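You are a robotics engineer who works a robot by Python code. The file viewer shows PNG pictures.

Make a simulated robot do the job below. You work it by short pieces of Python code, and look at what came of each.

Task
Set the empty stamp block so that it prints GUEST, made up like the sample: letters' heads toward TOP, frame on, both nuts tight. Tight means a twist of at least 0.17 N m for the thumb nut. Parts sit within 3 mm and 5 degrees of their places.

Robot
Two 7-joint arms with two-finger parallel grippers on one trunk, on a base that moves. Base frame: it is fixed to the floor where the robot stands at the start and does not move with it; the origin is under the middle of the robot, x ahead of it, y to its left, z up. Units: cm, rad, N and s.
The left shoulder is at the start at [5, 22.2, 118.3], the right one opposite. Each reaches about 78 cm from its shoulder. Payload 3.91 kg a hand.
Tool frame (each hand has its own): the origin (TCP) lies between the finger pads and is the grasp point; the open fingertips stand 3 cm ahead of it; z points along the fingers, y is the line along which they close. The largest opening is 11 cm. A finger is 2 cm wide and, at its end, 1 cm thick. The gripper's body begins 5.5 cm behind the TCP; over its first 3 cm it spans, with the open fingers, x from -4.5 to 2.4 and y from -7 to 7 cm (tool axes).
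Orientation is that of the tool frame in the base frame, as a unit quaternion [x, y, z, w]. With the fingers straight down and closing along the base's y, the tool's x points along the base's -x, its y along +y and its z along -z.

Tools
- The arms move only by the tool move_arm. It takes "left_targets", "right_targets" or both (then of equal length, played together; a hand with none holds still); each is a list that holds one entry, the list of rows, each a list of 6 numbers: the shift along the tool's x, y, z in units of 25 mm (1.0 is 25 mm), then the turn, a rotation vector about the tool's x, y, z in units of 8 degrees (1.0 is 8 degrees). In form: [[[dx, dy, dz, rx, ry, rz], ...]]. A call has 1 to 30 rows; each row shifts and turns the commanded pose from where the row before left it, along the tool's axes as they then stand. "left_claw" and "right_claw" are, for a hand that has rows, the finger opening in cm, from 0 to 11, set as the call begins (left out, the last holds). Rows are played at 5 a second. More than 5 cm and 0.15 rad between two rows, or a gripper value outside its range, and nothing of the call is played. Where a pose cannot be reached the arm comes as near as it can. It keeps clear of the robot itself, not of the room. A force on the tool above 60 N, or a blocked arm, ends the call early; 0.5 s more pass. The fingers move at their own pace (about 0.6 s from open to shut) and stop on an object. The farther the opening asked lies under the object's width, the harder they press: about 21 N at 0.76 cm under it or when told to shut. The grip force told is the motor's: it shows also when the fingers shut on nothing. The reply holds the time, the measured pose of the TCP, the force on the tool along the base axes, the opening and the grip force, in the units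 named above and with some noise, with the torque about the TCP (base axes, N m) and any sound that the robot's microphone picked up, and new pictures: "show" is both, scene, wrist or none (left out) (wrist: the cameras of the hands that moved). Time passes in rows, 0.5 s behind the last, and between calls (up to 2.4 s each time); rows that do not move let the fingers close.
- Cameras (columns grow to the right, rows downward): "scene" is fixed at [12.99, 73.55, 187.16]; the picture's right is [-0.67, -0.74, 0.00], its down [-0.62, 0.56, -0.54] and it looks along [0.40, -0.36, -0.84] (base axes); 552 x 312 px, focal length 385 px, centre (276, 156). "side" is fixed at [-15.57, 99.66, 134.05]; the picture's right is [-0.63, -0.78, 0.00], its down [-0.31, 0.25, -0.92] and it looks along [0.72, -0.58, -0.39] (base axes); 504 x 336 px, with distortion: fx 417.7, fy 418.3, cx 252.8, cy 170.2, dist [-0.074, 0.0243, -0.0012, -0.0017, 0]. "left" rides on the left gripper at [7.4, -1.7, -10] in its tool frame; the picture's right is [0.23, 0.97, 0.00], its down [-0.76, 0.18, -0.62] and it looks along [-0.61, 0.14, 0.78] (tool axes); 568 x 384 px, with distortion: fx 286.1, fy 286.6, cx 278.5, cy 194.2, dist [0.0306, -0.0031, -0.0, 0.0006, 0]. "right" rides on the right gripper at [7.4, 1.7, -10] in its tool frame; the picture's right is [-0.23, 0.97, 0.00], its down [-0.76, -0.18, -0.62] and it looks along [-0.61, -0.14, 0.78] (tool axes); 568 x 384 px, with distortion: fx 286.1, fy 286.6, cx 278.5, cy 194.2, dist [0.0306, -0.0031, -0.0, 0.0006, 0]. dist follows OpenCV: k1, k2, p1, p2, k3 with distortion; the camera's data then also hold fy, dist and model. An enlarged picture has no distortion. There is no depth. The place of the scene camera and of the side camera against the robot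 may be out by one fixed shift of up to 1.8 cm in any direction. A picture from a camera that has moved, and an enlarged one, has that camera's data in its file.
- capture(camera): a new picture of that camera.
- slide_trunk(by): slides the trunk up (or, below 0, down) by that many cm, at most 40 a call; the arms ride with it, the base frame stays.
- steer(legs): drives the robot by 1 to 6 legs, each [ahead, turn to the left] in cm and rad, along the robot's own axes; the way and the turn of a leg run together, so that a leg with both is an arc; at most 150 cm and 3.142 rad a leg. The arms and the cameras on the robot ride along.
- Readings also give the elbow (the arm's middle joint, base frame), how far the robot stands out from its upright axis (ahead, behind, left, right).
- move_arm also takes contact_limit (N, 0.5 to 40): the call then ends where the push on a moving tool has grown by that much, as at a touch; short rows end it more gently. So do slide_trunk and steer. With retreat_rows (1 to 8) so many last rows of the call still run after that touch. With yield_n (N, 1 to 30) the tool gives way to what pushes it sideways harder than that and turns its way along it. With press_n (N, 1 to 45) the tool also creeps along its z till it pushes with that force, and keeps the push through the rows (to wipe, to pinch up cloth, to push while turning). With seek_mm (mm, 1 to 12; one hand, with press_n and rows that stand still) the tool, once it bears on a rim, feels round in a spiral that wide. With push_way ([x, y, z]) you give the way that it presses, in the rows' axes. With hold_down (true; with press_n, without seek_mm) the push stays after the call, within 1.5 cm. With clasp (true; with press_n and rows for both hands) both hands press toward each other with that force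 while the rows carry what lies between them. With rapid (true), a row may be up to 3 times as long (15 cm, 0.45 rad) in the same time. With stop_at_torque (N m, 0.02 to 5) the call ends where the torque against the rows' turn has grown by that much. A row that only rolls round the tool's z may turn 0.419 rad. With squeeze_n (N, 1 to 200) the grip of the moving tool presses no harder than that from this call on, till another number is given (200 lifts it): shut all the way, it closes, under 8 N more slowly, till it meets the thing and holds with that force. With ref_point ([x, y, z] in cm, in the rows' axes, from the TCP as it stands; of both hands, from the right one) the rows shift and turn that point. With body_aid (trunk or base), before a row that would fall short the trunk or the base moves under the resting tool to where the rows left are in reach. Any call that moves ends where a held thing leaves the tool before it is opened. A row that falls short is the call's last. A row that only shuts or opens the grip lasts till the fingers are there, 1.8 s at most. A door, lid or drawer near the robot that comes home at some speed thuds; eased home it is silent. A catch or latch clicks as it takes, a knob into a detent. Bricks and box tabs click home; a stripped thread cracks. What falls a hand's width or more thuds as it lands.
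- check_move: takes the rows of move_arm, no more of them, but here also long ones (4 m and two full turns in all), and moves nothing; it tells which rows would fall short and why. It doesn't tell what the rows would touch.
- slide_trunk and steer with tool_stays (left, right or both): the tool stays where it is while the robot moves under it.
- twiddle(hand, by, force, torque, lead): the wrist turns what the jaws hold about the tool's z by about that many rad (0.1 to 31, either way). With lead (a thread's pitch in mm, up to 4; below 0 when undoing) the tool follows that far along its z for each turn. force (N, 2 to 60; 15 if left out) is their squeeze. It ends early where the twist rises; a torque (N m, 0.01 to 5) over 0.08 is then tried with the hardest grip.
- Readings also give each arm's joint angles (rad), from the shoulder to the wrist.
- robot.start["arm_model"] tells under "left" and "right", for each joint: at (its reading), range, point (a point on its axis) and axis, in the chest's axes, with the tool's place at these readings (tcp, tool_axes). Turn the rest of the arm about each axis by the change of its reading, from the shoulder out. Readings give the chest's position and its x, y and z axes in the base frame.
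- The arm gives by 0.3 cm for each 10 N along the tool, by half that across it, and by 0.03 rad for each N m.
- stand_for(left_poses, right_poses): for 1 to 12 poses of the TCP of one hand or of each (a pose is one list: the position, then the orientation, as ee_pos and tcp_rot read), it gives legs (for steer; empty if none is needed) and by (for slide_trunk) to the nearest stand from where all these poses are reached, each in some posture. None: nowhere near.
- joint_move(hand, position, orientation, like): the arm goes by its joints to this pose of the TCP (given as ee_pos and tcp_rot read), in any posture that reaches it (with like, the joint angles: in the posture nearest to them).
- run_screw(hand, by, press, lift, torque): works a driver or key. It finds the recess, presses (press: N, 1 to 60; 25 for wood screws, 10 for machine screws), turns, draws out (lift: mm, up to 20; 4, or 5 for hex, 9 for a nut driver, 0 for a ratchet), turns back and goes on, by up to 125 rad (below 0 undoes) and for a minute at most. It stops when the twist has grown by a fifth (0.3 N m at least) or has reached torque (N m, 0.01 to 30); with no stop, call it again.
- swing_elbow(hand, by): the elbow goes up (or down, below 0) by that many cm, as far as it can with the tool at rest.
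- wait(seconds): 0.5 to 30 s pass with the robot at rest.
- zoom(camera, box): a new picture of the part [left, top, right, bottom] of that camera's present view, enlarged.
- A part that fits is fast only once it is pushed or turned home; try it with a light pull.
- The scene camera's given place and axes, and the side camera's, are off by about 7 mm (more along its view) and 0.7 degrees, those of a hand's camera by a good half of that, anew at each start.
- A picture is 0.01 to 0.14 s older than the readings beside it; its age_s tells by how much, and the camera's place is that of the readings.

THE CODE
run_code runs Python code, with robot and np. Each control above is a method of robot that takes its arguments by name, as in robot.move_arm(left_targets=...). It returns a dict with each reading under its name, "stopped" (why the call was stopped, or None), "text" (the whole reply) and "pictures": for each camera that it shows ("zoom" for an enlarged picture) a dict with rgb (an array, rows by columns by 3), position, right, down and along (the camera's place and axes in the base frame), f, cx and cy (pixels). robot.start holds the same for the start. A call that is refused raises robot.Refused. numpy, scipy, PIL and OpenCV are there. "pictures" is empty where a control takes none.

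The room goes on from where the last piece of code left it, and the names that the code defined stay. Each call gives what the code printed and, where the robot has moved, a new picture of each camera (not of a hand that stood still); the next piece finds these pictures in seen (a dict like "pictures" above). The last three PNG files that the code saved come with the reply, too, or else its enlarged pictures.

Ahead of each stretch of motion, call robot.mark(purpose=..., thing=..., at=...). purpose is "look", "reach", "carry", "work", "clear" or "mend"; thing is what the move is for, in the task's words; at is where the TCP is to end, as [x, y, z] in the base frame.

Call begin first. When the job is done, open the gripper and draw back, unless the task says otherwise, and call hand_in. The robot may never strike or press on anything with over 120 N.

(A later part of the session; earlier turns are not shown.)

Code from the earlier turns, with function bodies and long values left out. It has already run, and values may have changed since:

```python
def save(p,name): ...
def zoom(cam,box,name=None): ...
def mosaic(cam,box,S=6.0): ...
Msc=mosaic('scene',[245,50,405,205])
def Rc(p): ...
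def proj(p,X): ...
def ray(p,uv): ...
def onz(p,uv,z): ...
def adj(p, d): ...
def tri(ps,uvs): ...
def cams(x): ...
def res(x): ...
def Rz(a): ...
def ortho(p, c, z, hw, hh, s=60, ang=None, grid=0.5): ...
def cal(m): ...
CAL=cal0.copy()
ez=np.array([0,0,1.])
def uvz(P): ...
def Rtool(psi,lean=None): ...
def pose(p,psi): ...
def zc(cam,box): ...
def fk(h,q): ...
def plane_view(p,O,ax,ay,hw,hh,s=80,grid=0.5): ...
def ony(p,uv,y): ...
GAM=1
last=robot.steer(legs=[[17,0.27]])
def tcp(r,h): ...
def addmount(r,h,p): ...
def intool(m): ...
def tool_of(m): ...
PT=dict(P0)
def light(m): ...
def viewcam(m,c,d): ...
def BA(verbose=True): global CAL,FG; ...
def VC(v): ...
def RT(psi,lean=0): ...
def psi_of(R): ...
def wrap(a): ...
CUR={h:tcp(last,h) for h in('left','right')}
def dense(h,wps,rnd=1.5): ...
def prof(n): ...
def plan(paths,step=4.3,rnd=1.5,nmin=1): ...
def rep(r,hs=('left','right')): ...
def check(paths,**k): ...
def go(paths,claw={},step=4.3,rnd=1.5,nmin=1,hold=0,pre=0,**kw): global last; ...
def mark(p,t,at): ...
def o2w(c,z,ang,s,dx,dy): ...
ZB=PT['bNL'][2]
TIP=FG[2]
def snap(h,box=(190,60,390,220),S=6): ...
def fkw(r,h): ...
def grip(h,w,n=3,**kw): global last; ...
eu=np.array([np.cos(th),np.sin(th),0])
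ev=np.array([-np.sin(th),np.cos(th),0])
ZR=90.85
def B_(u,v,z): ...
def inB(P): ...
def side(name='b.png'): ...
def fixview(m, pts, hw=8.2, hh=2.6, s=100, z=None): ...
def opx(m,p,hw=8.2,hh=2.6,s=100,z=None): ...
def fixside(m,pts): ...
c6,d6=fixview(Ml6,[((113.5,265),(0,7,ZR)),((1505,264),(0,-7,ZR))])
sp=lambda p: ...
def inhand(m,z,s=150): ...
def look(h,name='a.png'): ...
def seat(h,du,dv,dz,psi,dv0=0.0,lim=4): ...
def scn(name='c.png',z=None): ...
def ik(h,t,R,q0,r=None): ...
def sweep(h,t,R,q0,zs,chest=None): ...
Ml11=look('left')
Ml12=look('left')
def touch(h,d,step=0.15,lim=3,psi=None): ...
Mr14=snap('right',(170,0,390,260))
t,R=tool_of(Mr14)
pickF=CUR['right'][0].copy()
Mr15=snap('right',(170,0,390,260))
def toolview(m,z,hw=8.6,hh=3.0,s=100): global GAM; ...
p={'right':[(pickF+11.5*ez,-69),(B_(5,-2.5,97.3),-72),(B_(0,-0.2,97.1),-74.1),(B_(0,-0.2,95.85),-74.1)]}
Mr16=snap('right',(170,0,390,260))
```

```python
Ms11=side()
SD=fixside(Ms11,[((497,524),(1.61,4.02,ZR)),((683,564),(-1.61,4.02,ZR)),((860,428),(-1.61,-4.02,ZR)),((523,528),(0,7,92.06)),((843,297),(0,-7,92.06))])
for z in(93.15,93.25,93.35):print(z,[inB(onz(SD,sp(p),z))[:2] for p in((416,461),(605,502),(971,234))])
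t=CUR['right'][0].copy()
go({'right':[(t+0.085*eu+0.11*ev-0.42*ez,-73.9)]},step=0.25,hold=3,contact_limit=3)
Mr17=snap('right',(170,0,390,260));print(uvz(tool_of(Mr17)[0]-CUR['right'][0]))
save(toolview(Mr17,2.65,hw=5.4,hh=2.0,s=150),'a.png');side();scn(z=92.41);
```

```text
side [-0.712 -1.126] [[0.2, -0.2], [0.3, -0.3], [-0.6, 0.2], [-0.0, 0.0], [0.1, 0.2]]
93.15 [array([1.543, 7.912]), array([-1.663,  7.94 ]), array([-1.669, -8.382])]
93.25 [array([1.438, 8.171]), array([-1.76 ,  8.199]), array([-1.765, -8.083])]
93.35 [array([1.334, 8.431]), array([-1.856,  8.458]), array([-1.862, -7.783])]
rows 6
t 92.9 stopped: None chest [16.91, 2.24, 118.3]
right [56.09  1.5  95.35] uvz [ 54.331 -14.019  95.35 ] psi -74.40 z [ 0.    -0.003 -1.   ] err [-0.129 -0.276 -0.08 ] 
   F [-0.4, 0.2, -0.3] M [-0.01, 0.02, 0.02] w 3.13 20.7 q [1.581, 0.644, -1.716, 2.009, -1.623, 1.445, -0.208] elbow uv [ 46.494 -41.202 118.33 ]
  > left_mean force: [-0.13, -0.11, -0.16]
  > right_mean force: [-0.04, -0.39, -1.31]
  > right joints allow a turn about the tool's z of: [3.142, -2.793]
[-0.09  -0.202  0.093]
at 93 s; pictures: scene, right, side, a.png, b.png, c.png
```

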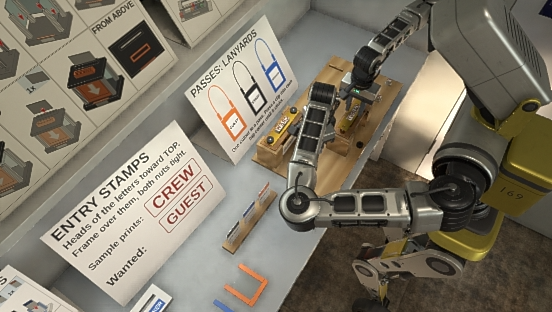

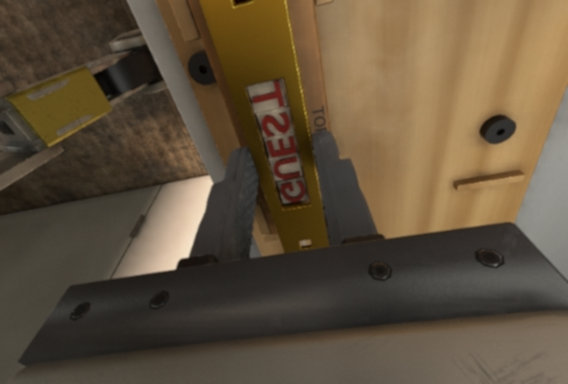

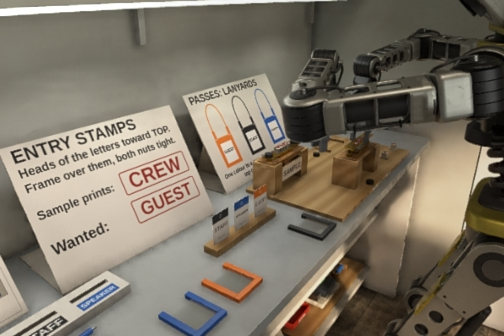

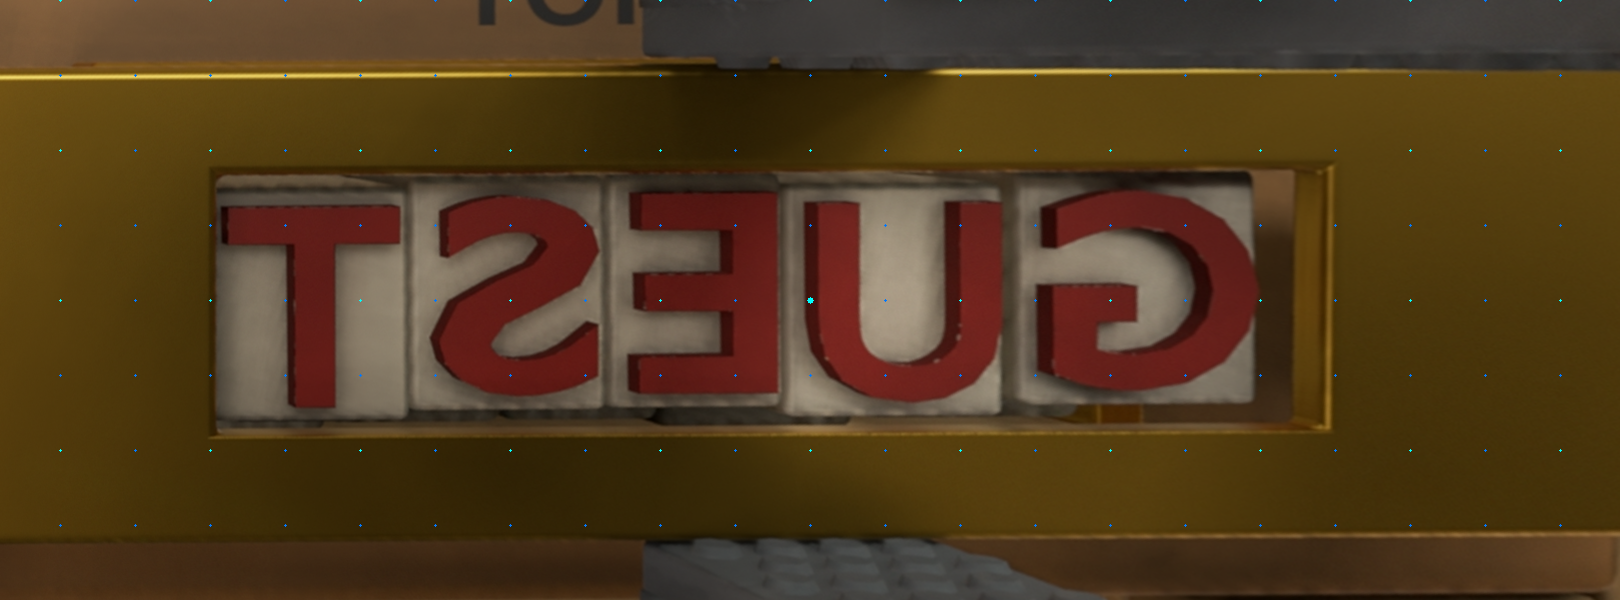

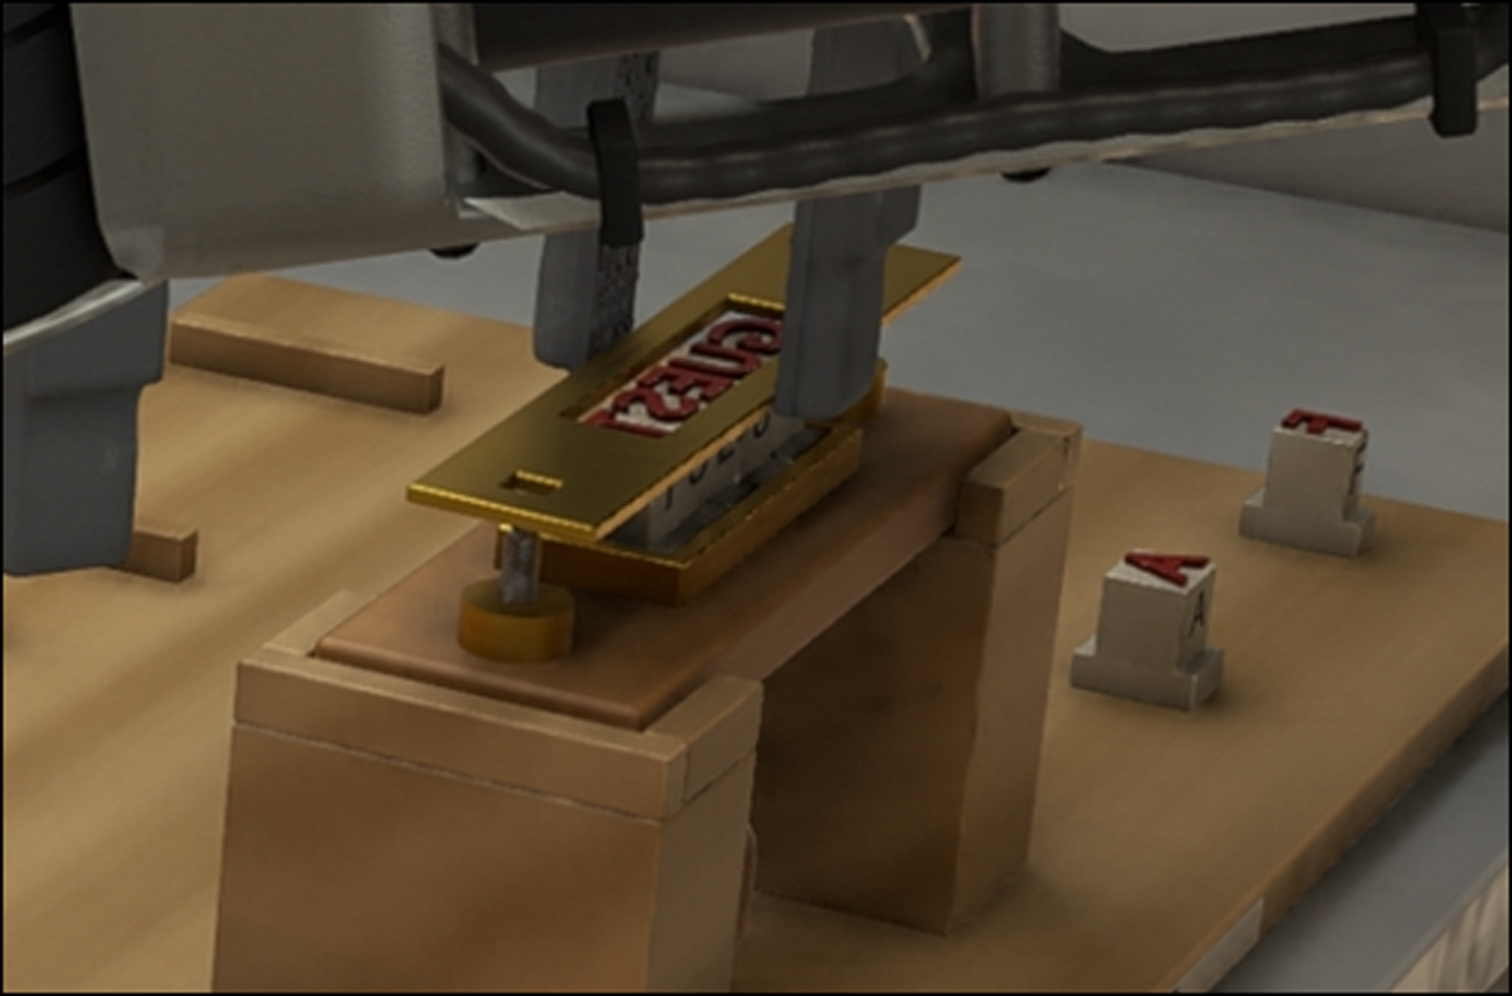

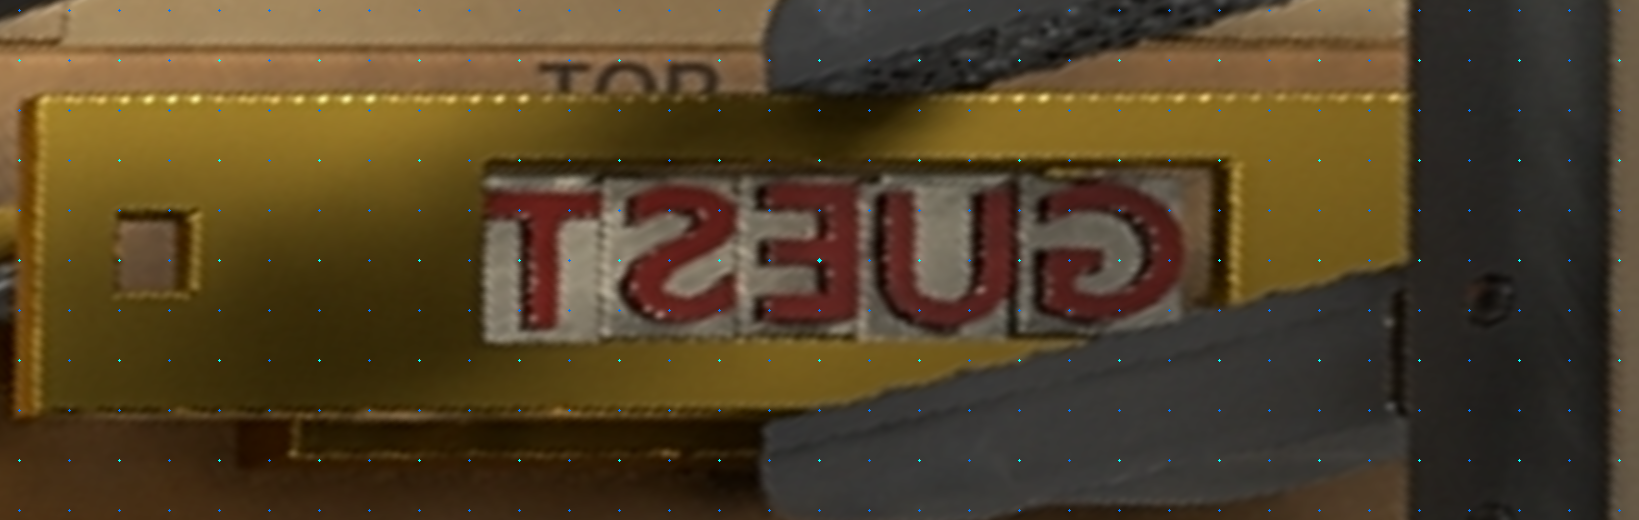

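```python
t=CUR['right'][0].copy()
go({'right':[(t+0.025*eu+0.08*ev-0.03*ez,-73.85),(t+0.025*eu+0.08*ev-1.66*ez,-73.85)]},step=0.2,rnd=0.02,hold=2,contact_limit=3.5)
Mr18=snap('right',(170,0,390,260));print(uvz(tool_of(Mr18)[0]-CUR['right'][0]))
save(toolview(Mr18,2.65),'a.png');side();scn(z=91.15);
```

```text
rows 13
t 95.7 stopped: None chest [16.91, 2.24, 118.3]
right [56.13  1.81 93.84] uvz [ 54.455 -13.732  93.84 ] psi -74.40 z [ 0.    -0.003 -1.   ] err [-0.091 -0.05   0.07 ] 
   F [0.2, -0.4, -0.6] M [0.02, 0.01, 0.01] w 3.13 20.8 q [1.55, 0.634, -1.735, 1.997, -1.66, 1.421, -0.206] elbow uv [ 46.614 -40.82  117.48 ]
  > left_mean force: [0.23, 0.19, -0.13]
  > right_mean force: [0.26, 0.03, -0.72]
  > right joints allow a turn about the tool's z of: [3.142, -2.793]
[-0.018 -0.03   0.239]
at 96 s; pictures: scene, right, side, a.png, b.png, c.png
```

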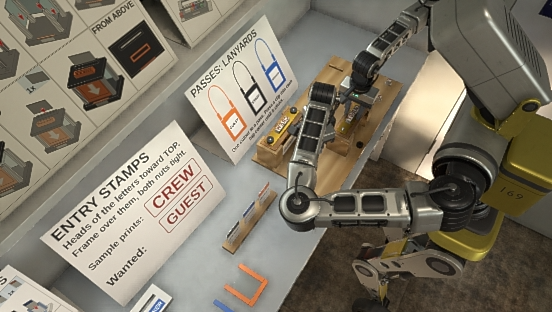

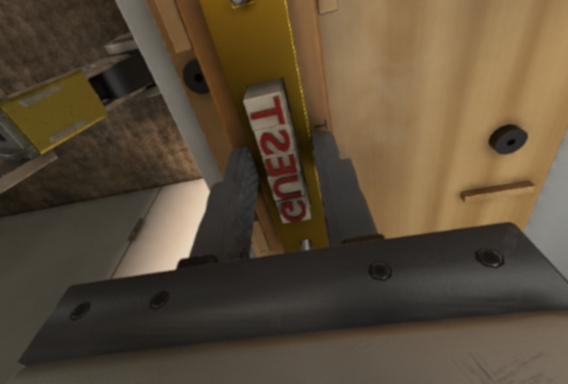

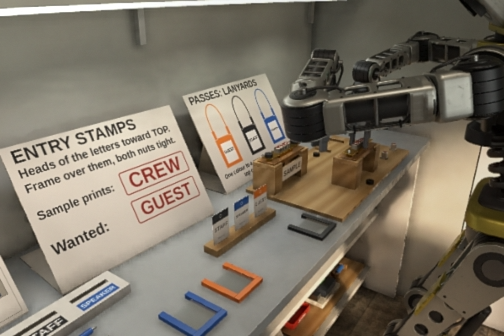

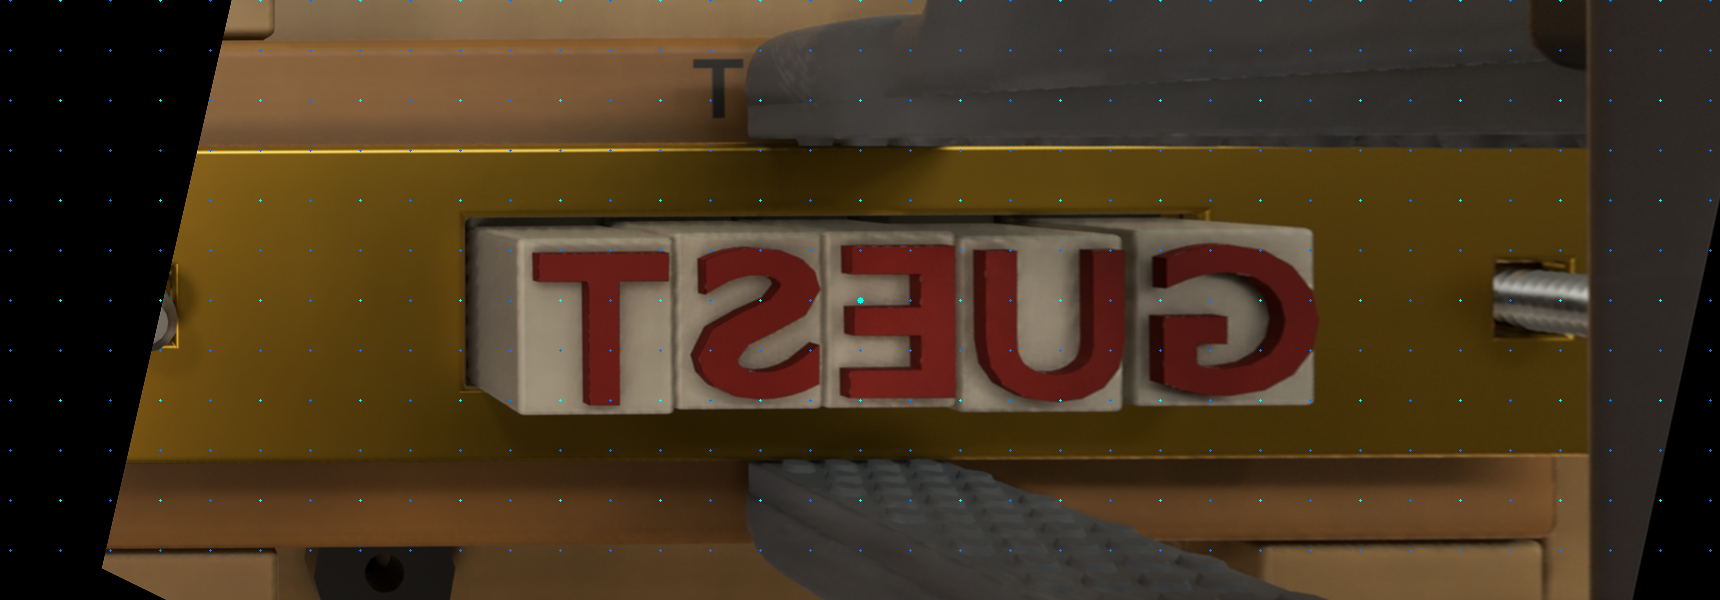

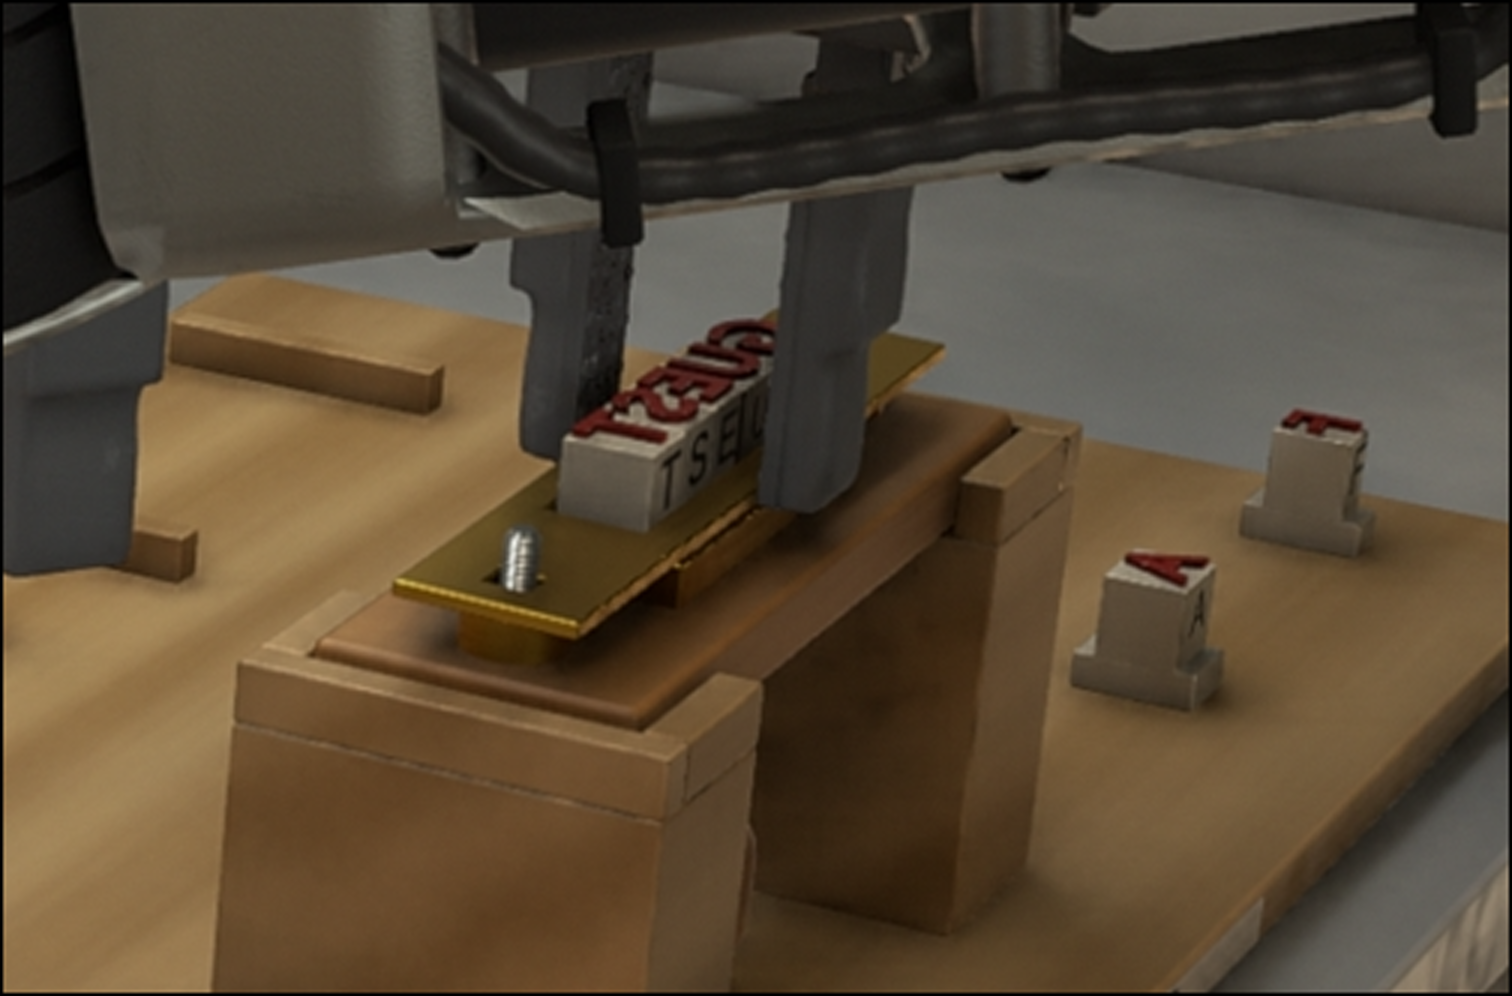

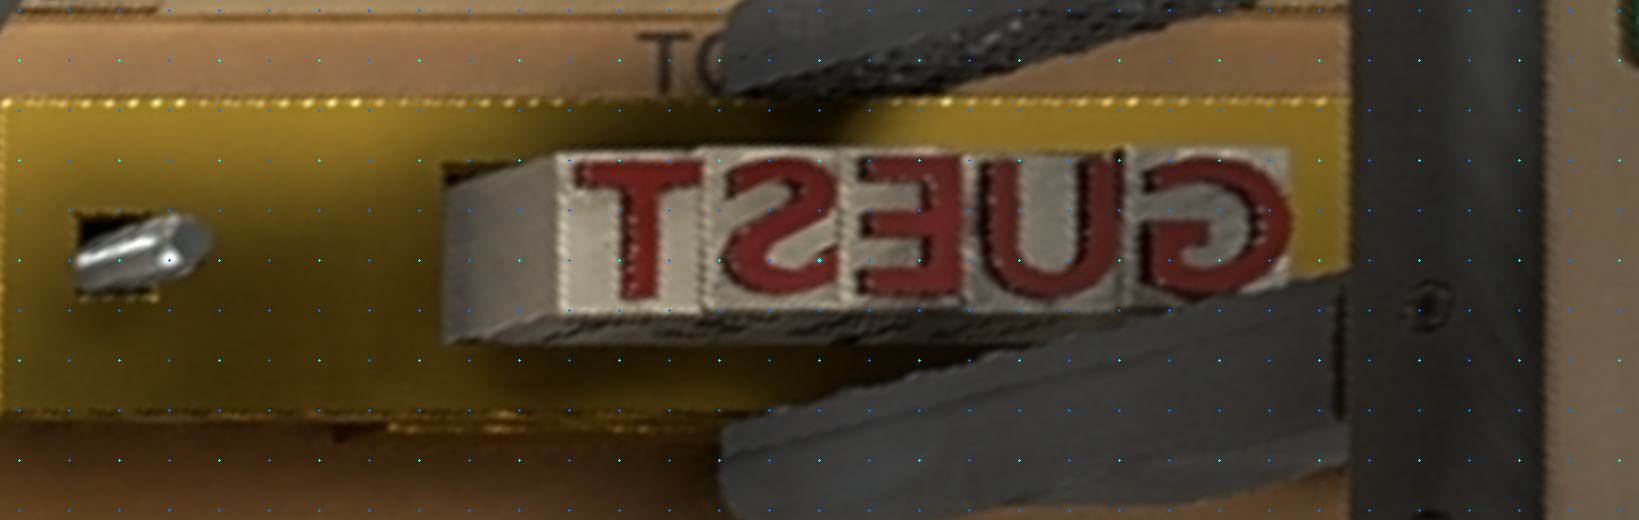

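```python
go({'right':[(CUR['right'][0]-0.13*ez-0.02*eu,-73.85)]},step=0.2,hold=2,contact_limit=4)
Mr19=snap('right',(455,100,555,175));Mr20=snap('right',(150,40,250,110))
GAM=0.5
def bright(im,g=0.5):return (255*(im/255.)**g).astype(np.uint8)
Mr12b=Mr16
save(bright(np.vstack([np.hstack([ortho(cal(m),PT[k],z,2,2,s=100) for m,k in((Mr19,'nut2'),(Mr16,'nut1'),(Ml12,'nut1'),(Ml11,'nut1'))]) for z in(82.3,81.31)])),'a.png')
c6b=c6
save(plane_view(c6,B_(0,-7,91.5),-np.cross(ez,(c6['position']-B_(0,-7,91.5))*[1,1,0])/np.linalg.norm((c6['position']-B_(0,-7,91.5))[:2]),-ez,1,1.2,s=300),'b.png')
sg=mosaic('scene',[215,60,307,150]);print(inB(onz(cal(Msc),(325,218),80.4)),inB(PT['nut2']))
Msn=snap('left',(470,150,568,220));save(bright(Msn['rgb']),'c.png')
```

```text
rows 3
t 96.5 stopped: None chest [16.9, 2.24, 118.3]
right [56.13  1.81 93.82] uvz [ 54.455 -13.732  93.82 ] psi -74.40 z [-0.001 -0.002 -1.   ] err [-0.072 -0.044  0.18 ] 
   F [0.8, 0.8, 2.4] M [0.01, -0.01, 0.0] w 3.13 21.2 q [1.55, 0.635, -1.735, 1.997, -1.662, 1.419, -0.206] elbow uv [ 46.482 -41.209 117.41 ]
  > left_mean force: [0.03, 0.12, 0.02]
  > right_mean force: [0.32, -0.41, 2.3]
  > right joints allow a turn about the tool's z of: [3.142, -2.793]
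[ 25.814 -10.9    80.4  ] [17.607 -8.188 82.302]
at 97 s; pictures: scene, side, a.png, b.png, c.png
```

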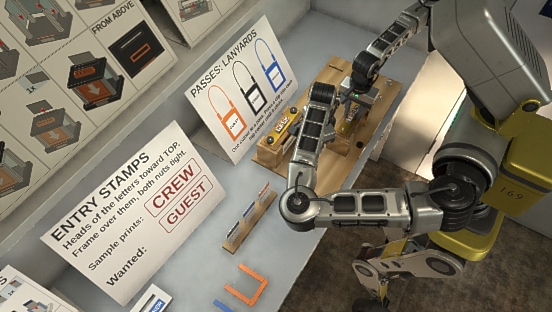

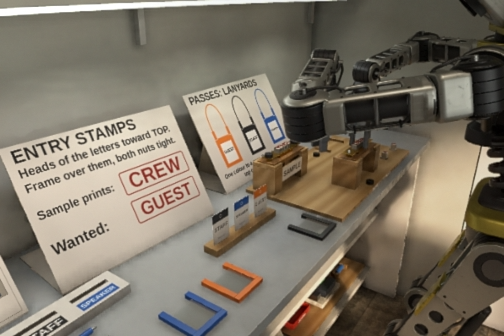

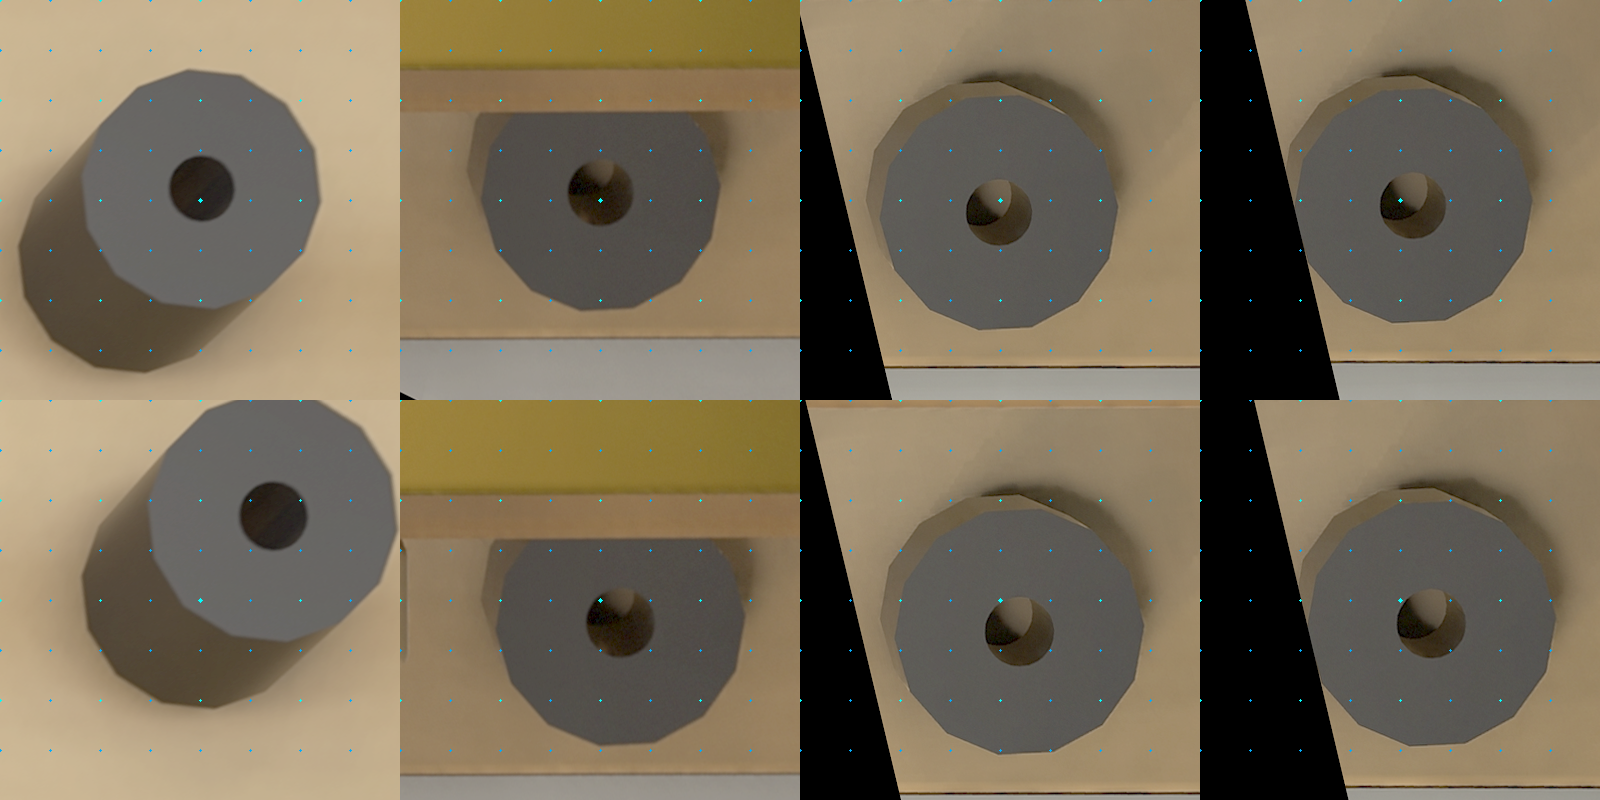

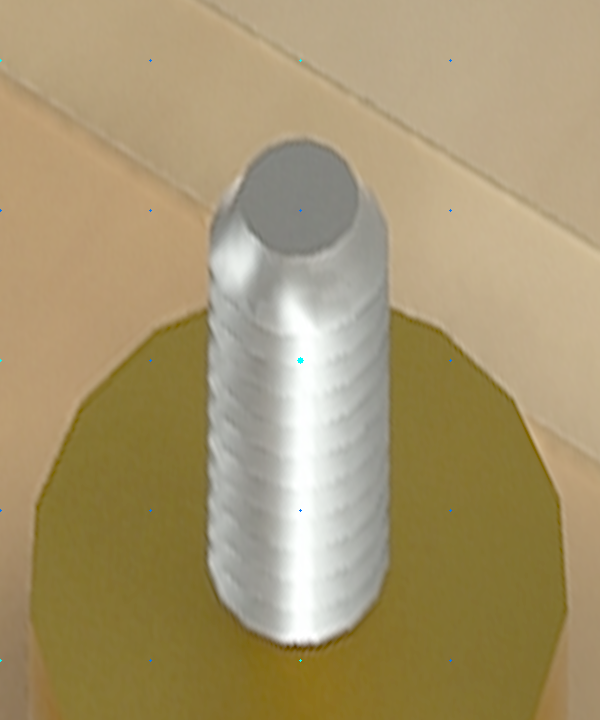

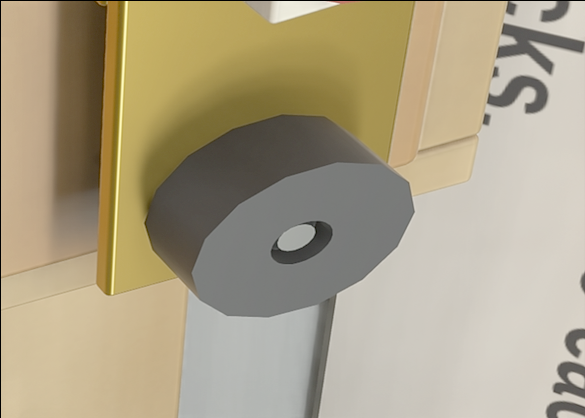

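```python
GAM=1
seatF=CUR['right'][0].copy()
N2=PT['nut2']+0.06*eu
gN=np.r_[N2[:2],ZB+TIP+0.2]
p={'right':[(seatF+3.6*ez,-74),(B_(14,-6.5,96.5),-40),(gN+6*ez,-30),(gN+1.6*ez,-30)]}
check(p,rnd=1.0)
mark('clear','frame',seatF+3.4*ez)
grip('right',4.0,n=2)
mark('reach','thumb nut',gN)
go(p,rnd=1.0,hold=2,step=3.8)
Mr21=snap('right');print(uvz(tool_of(Mr21)[0]-CUR['right'][0]))
save(bright(inhand(Mr21,82.31)),'a.png');side();scn(z=91.15);
```

```text
{'right': 10} every row is in reach
t 97.3 stopped: None chest [16.91, 2.25, 118.29]
right [56.21  1.8  93.63] uvz [ 54.529 -13.763  93.63 ] psi -74.40 z [-0.001 -0.002 -1.   ] err [ 0.008 -0.054 -0.01 ] 
   F [-0.3, -0.5, 0.5] M [0.01, -0.03, 0.01] w 4.05 0.0 q [1.548, 0.635, -1.737, 1.997, -1.663, 1.417, -0.206] elbow uv [ 46.584 -40.998 117.13 ]
  > left_mean force: [-0.1, -0.19, 0.21]
  > right_mean force: [0.23, 0.1, 0.8]
  > right joints allow a turn about the tool's z of: [3.142, -2.793]
rows 13
t 100.0 stopped: None chest [16.91, 2.25, 118.3]
right [75.19 -1.33 85.89] uvz [ 71.911 -22.004  85.89 ] psi -30.38 z [ 0.002 -0.001 -1.   ] err [-0.162 -0.168 -0.119] 
   F [-0.6, -0.3, 0.0] M [0.03, -0.02, 0.0] w 4.05 0.0 q [1.379, 0.471, -1.705, 1.096, -1.627, 1.297, -1.698] elbow uv [ 48.315 -36.595 112.67 ]
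  > left_mean force: [0.01, 0.38, -0.12]
  > right_mean force: [-0.02, -0.14, -0.37]
  > right joints allow a turn about the tool's z of: [4.712, -1.222]
[-0.071 -0.225 -0.015]
at 100 s; pictures: scene, right, side, a.png, b.png, c.png
```

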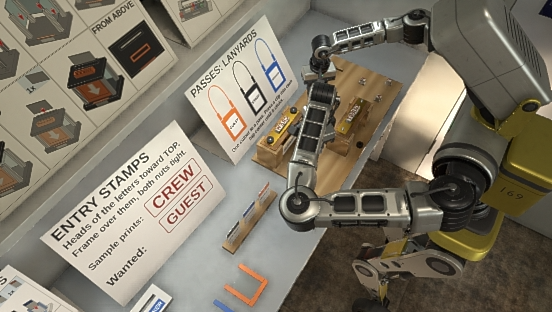

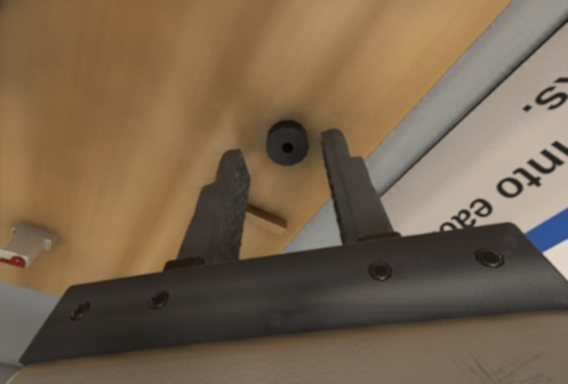

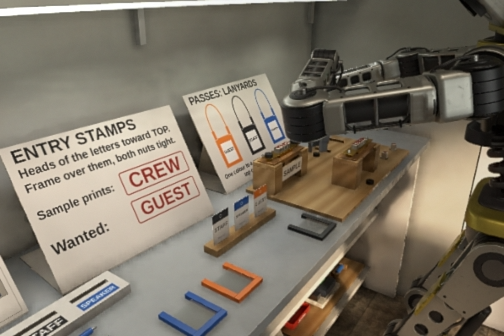

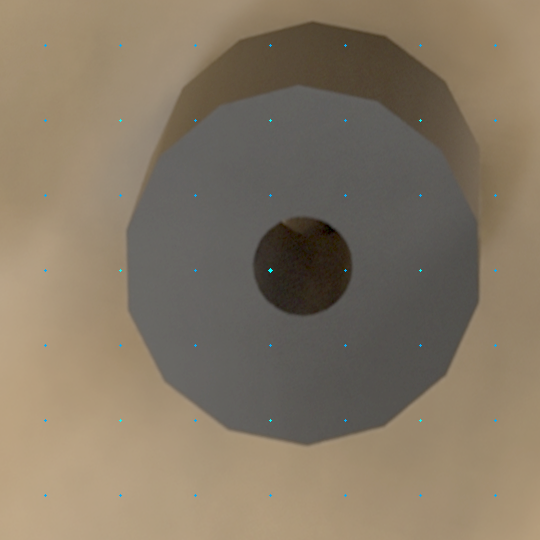

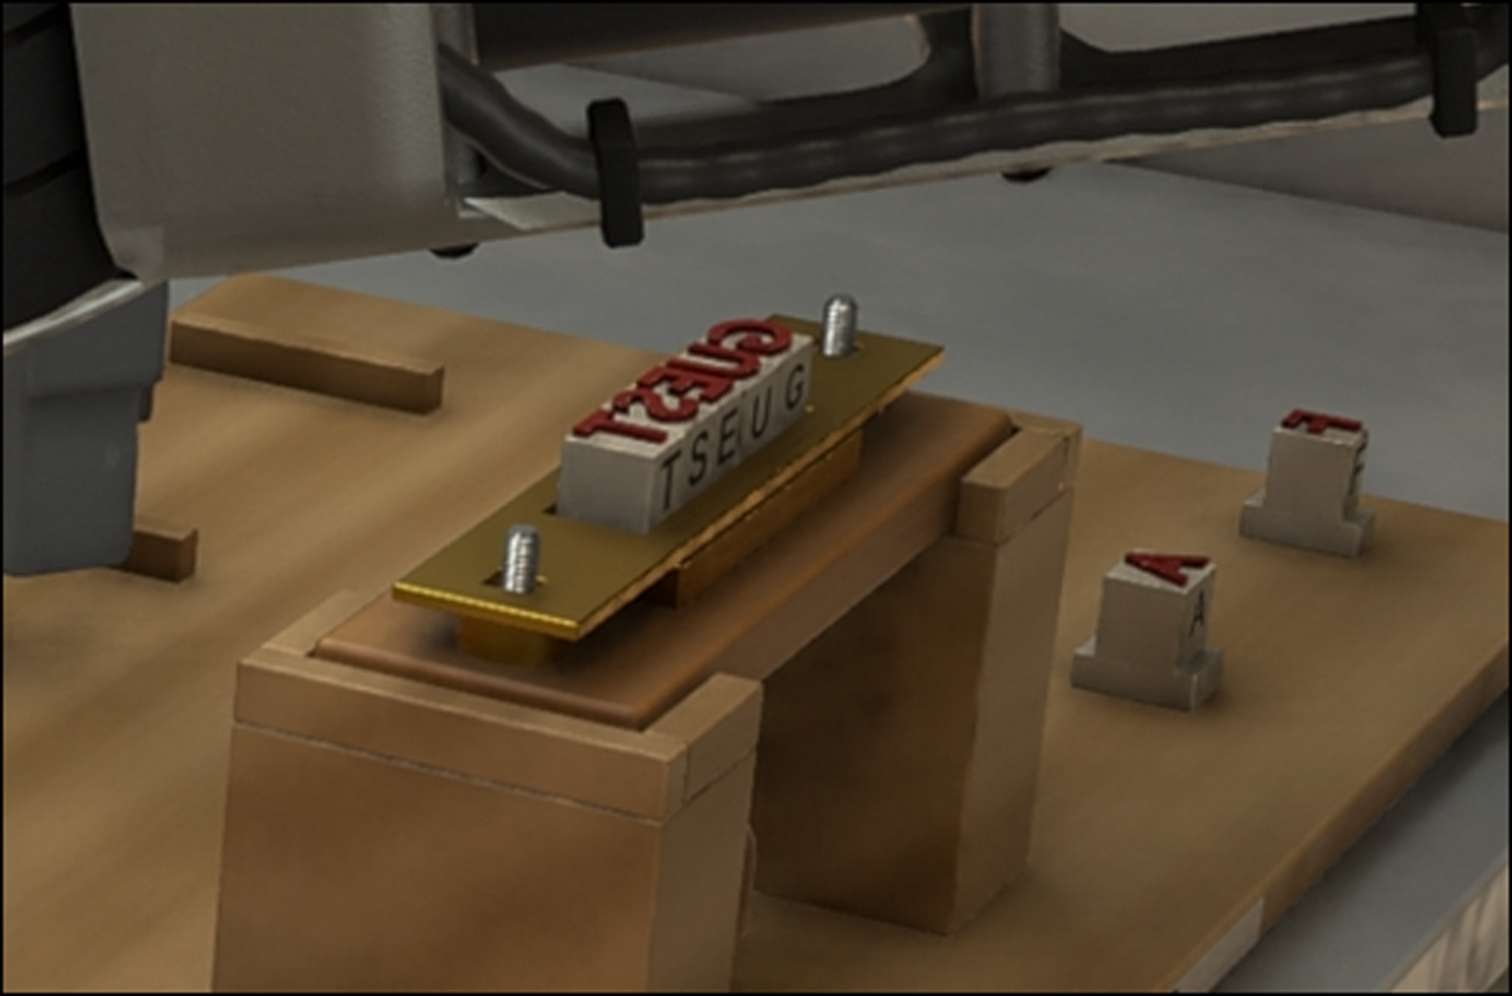

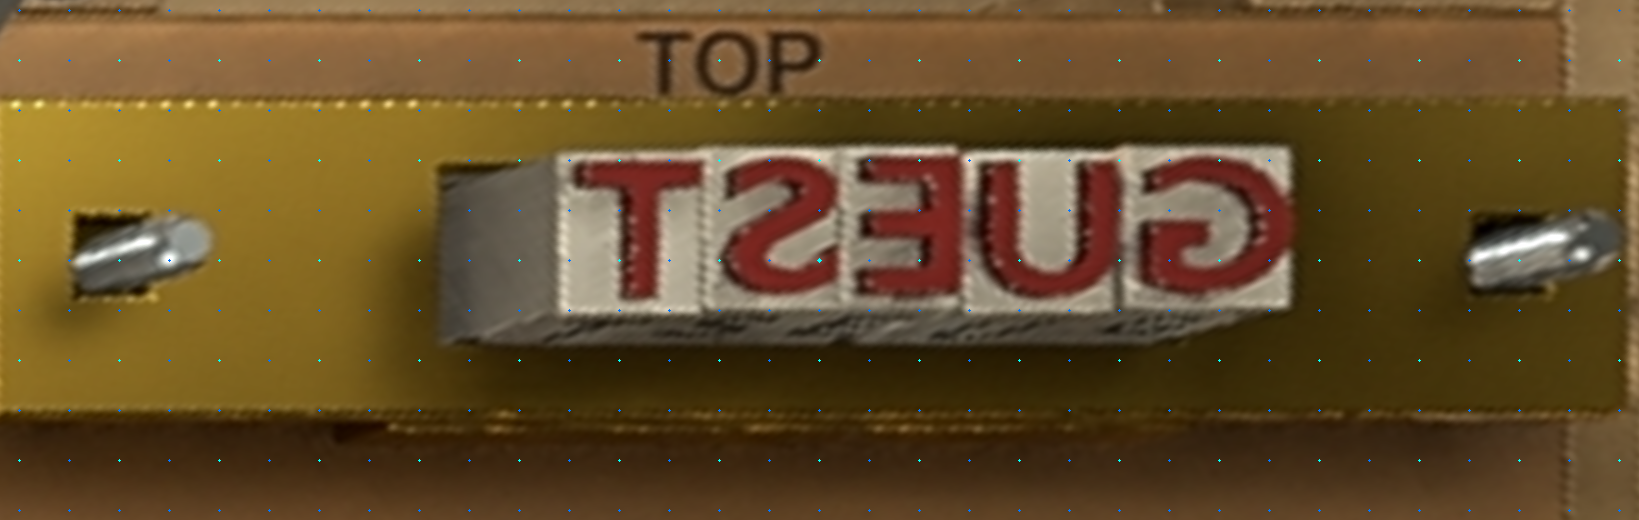

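```python
CUR['right']=(CUR['right'][0]-0.08*eu-0.15*ev,CUR['right'][1])
go({'right':[(gN+0.04*ez,-29)]},step=0.8,claw={'right':3.4},contact_limit=5)
assert not last['stopped']
grip('right',0,n=4)
Mr22=snap('right');print(uvz(tool_of(Mr22)[0]-CUR['right'][0]))
save(bright(np.hstack([toolview(Mr22,2.1,2,2,150),toolview(Mr22,3.1,2,2,150)])),'c.png')
assert 2.1<last['right_width']<2.5
SR=B_(0.04,-7,0);SL=B_(0.02,7,0);ZS=92.06
hN=SR+(ZS+3.1+2.6)*ez
p={'right':[(gN+7*ez-1*eu,-22),(B_(7,-7.4,97.8),0),(hN,16)]}
check(p,rnd=1.5)
mark('carry','thumb nut',SR+(ZS+2.9)*ez)
go(p,rnd=1.5,hold=3,step=3.5)
Mr23=snap('right',(190,40,420,220));print(uvz(tool_of(Mr23)[0]-CUR['right'][0]))
save(bright(np.hstack([inhand(Mr23,ZS),inhand(Mr23,91.15)]),0.7),'a.png');side();
```

```text
rows 3
t 101.2 stopped: None chest [16.91, 2.24, 118.3]
right [75.27 -1.22 84.49] uvz [ 72.018 -21.92   84.49 ] psi -29.43 z [ 0.003 -0.003 -1.   ] err [-0.082 -0.058  0.041] 
   F [0.1, 0.0, -0.1] M [0.02, 0.02, -0.02] w 3.44 0.1 q [1.353, 0.45, -1.709, 1.056, -1.632, 1.272, -1.731] elbow uv [ 48.475 -35.965 111.88 ]
  > right joints allow a turn about the tool's z of: [4.712, -1.222]
t 102.3 stopped: None chest [16.91, 2.24, 118.3]
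right [75.26 -1.22 84.48] uvz [ 72.008 -21.917  84.48 ] psi -29.43 z [ 0.003 -0.003 -1.   ] err [-0.092 -0.058  0.031] 
   F [0.3, -0.1, 1.0] M [-0.02, 0.02, -0.03] w 2.24 20.4 q [1.353, 0.45, -1.709, 1.056, -1.632, 1.272, -1.731] elbow uv [ 48.475 -35.965 111.88 ]
  > left_mean force: [-0.11, 0.17, 0.09]
  > right_mean force: [-0.02, 0.05, -0.05]
  > right joints allow a turn about the tool's z of: [4.712, -1.222]
[-0.129 -0.113  0.108]
{'right': 9} every row is in reach
rows 13
t 105.0 stopped: None chest [16.87, 2.12, 118.33]
right [58.09 -4.92 97.84] uvz [ 54.484 -20.741  97.84 ] psi 15.74 z [-0.002 -0.    -1.   ] err [ 0.01  -0.041  0.08 ] 
   F [-0.4, -0.5, -0.2] M [0.02, 0.0, -0.01] w 2.24 21.1 q [1.635, 0.874, -1.7, 2.077, -1.569, 1.484, -1.95] elbow uv [ 42.176 -46.393 119.19 ]
  > left_mean force: [-0.38, -0.14, -0.31]
  > right_mean force: [0.04, 0.33, 0.06]
  > right joints allow a turn about the tool's z of: [4.887, -1.047]
[-0.024  0.071  0.186]
at 105 s; pictures: scene, right, side, c.png, a.png, b.png
```

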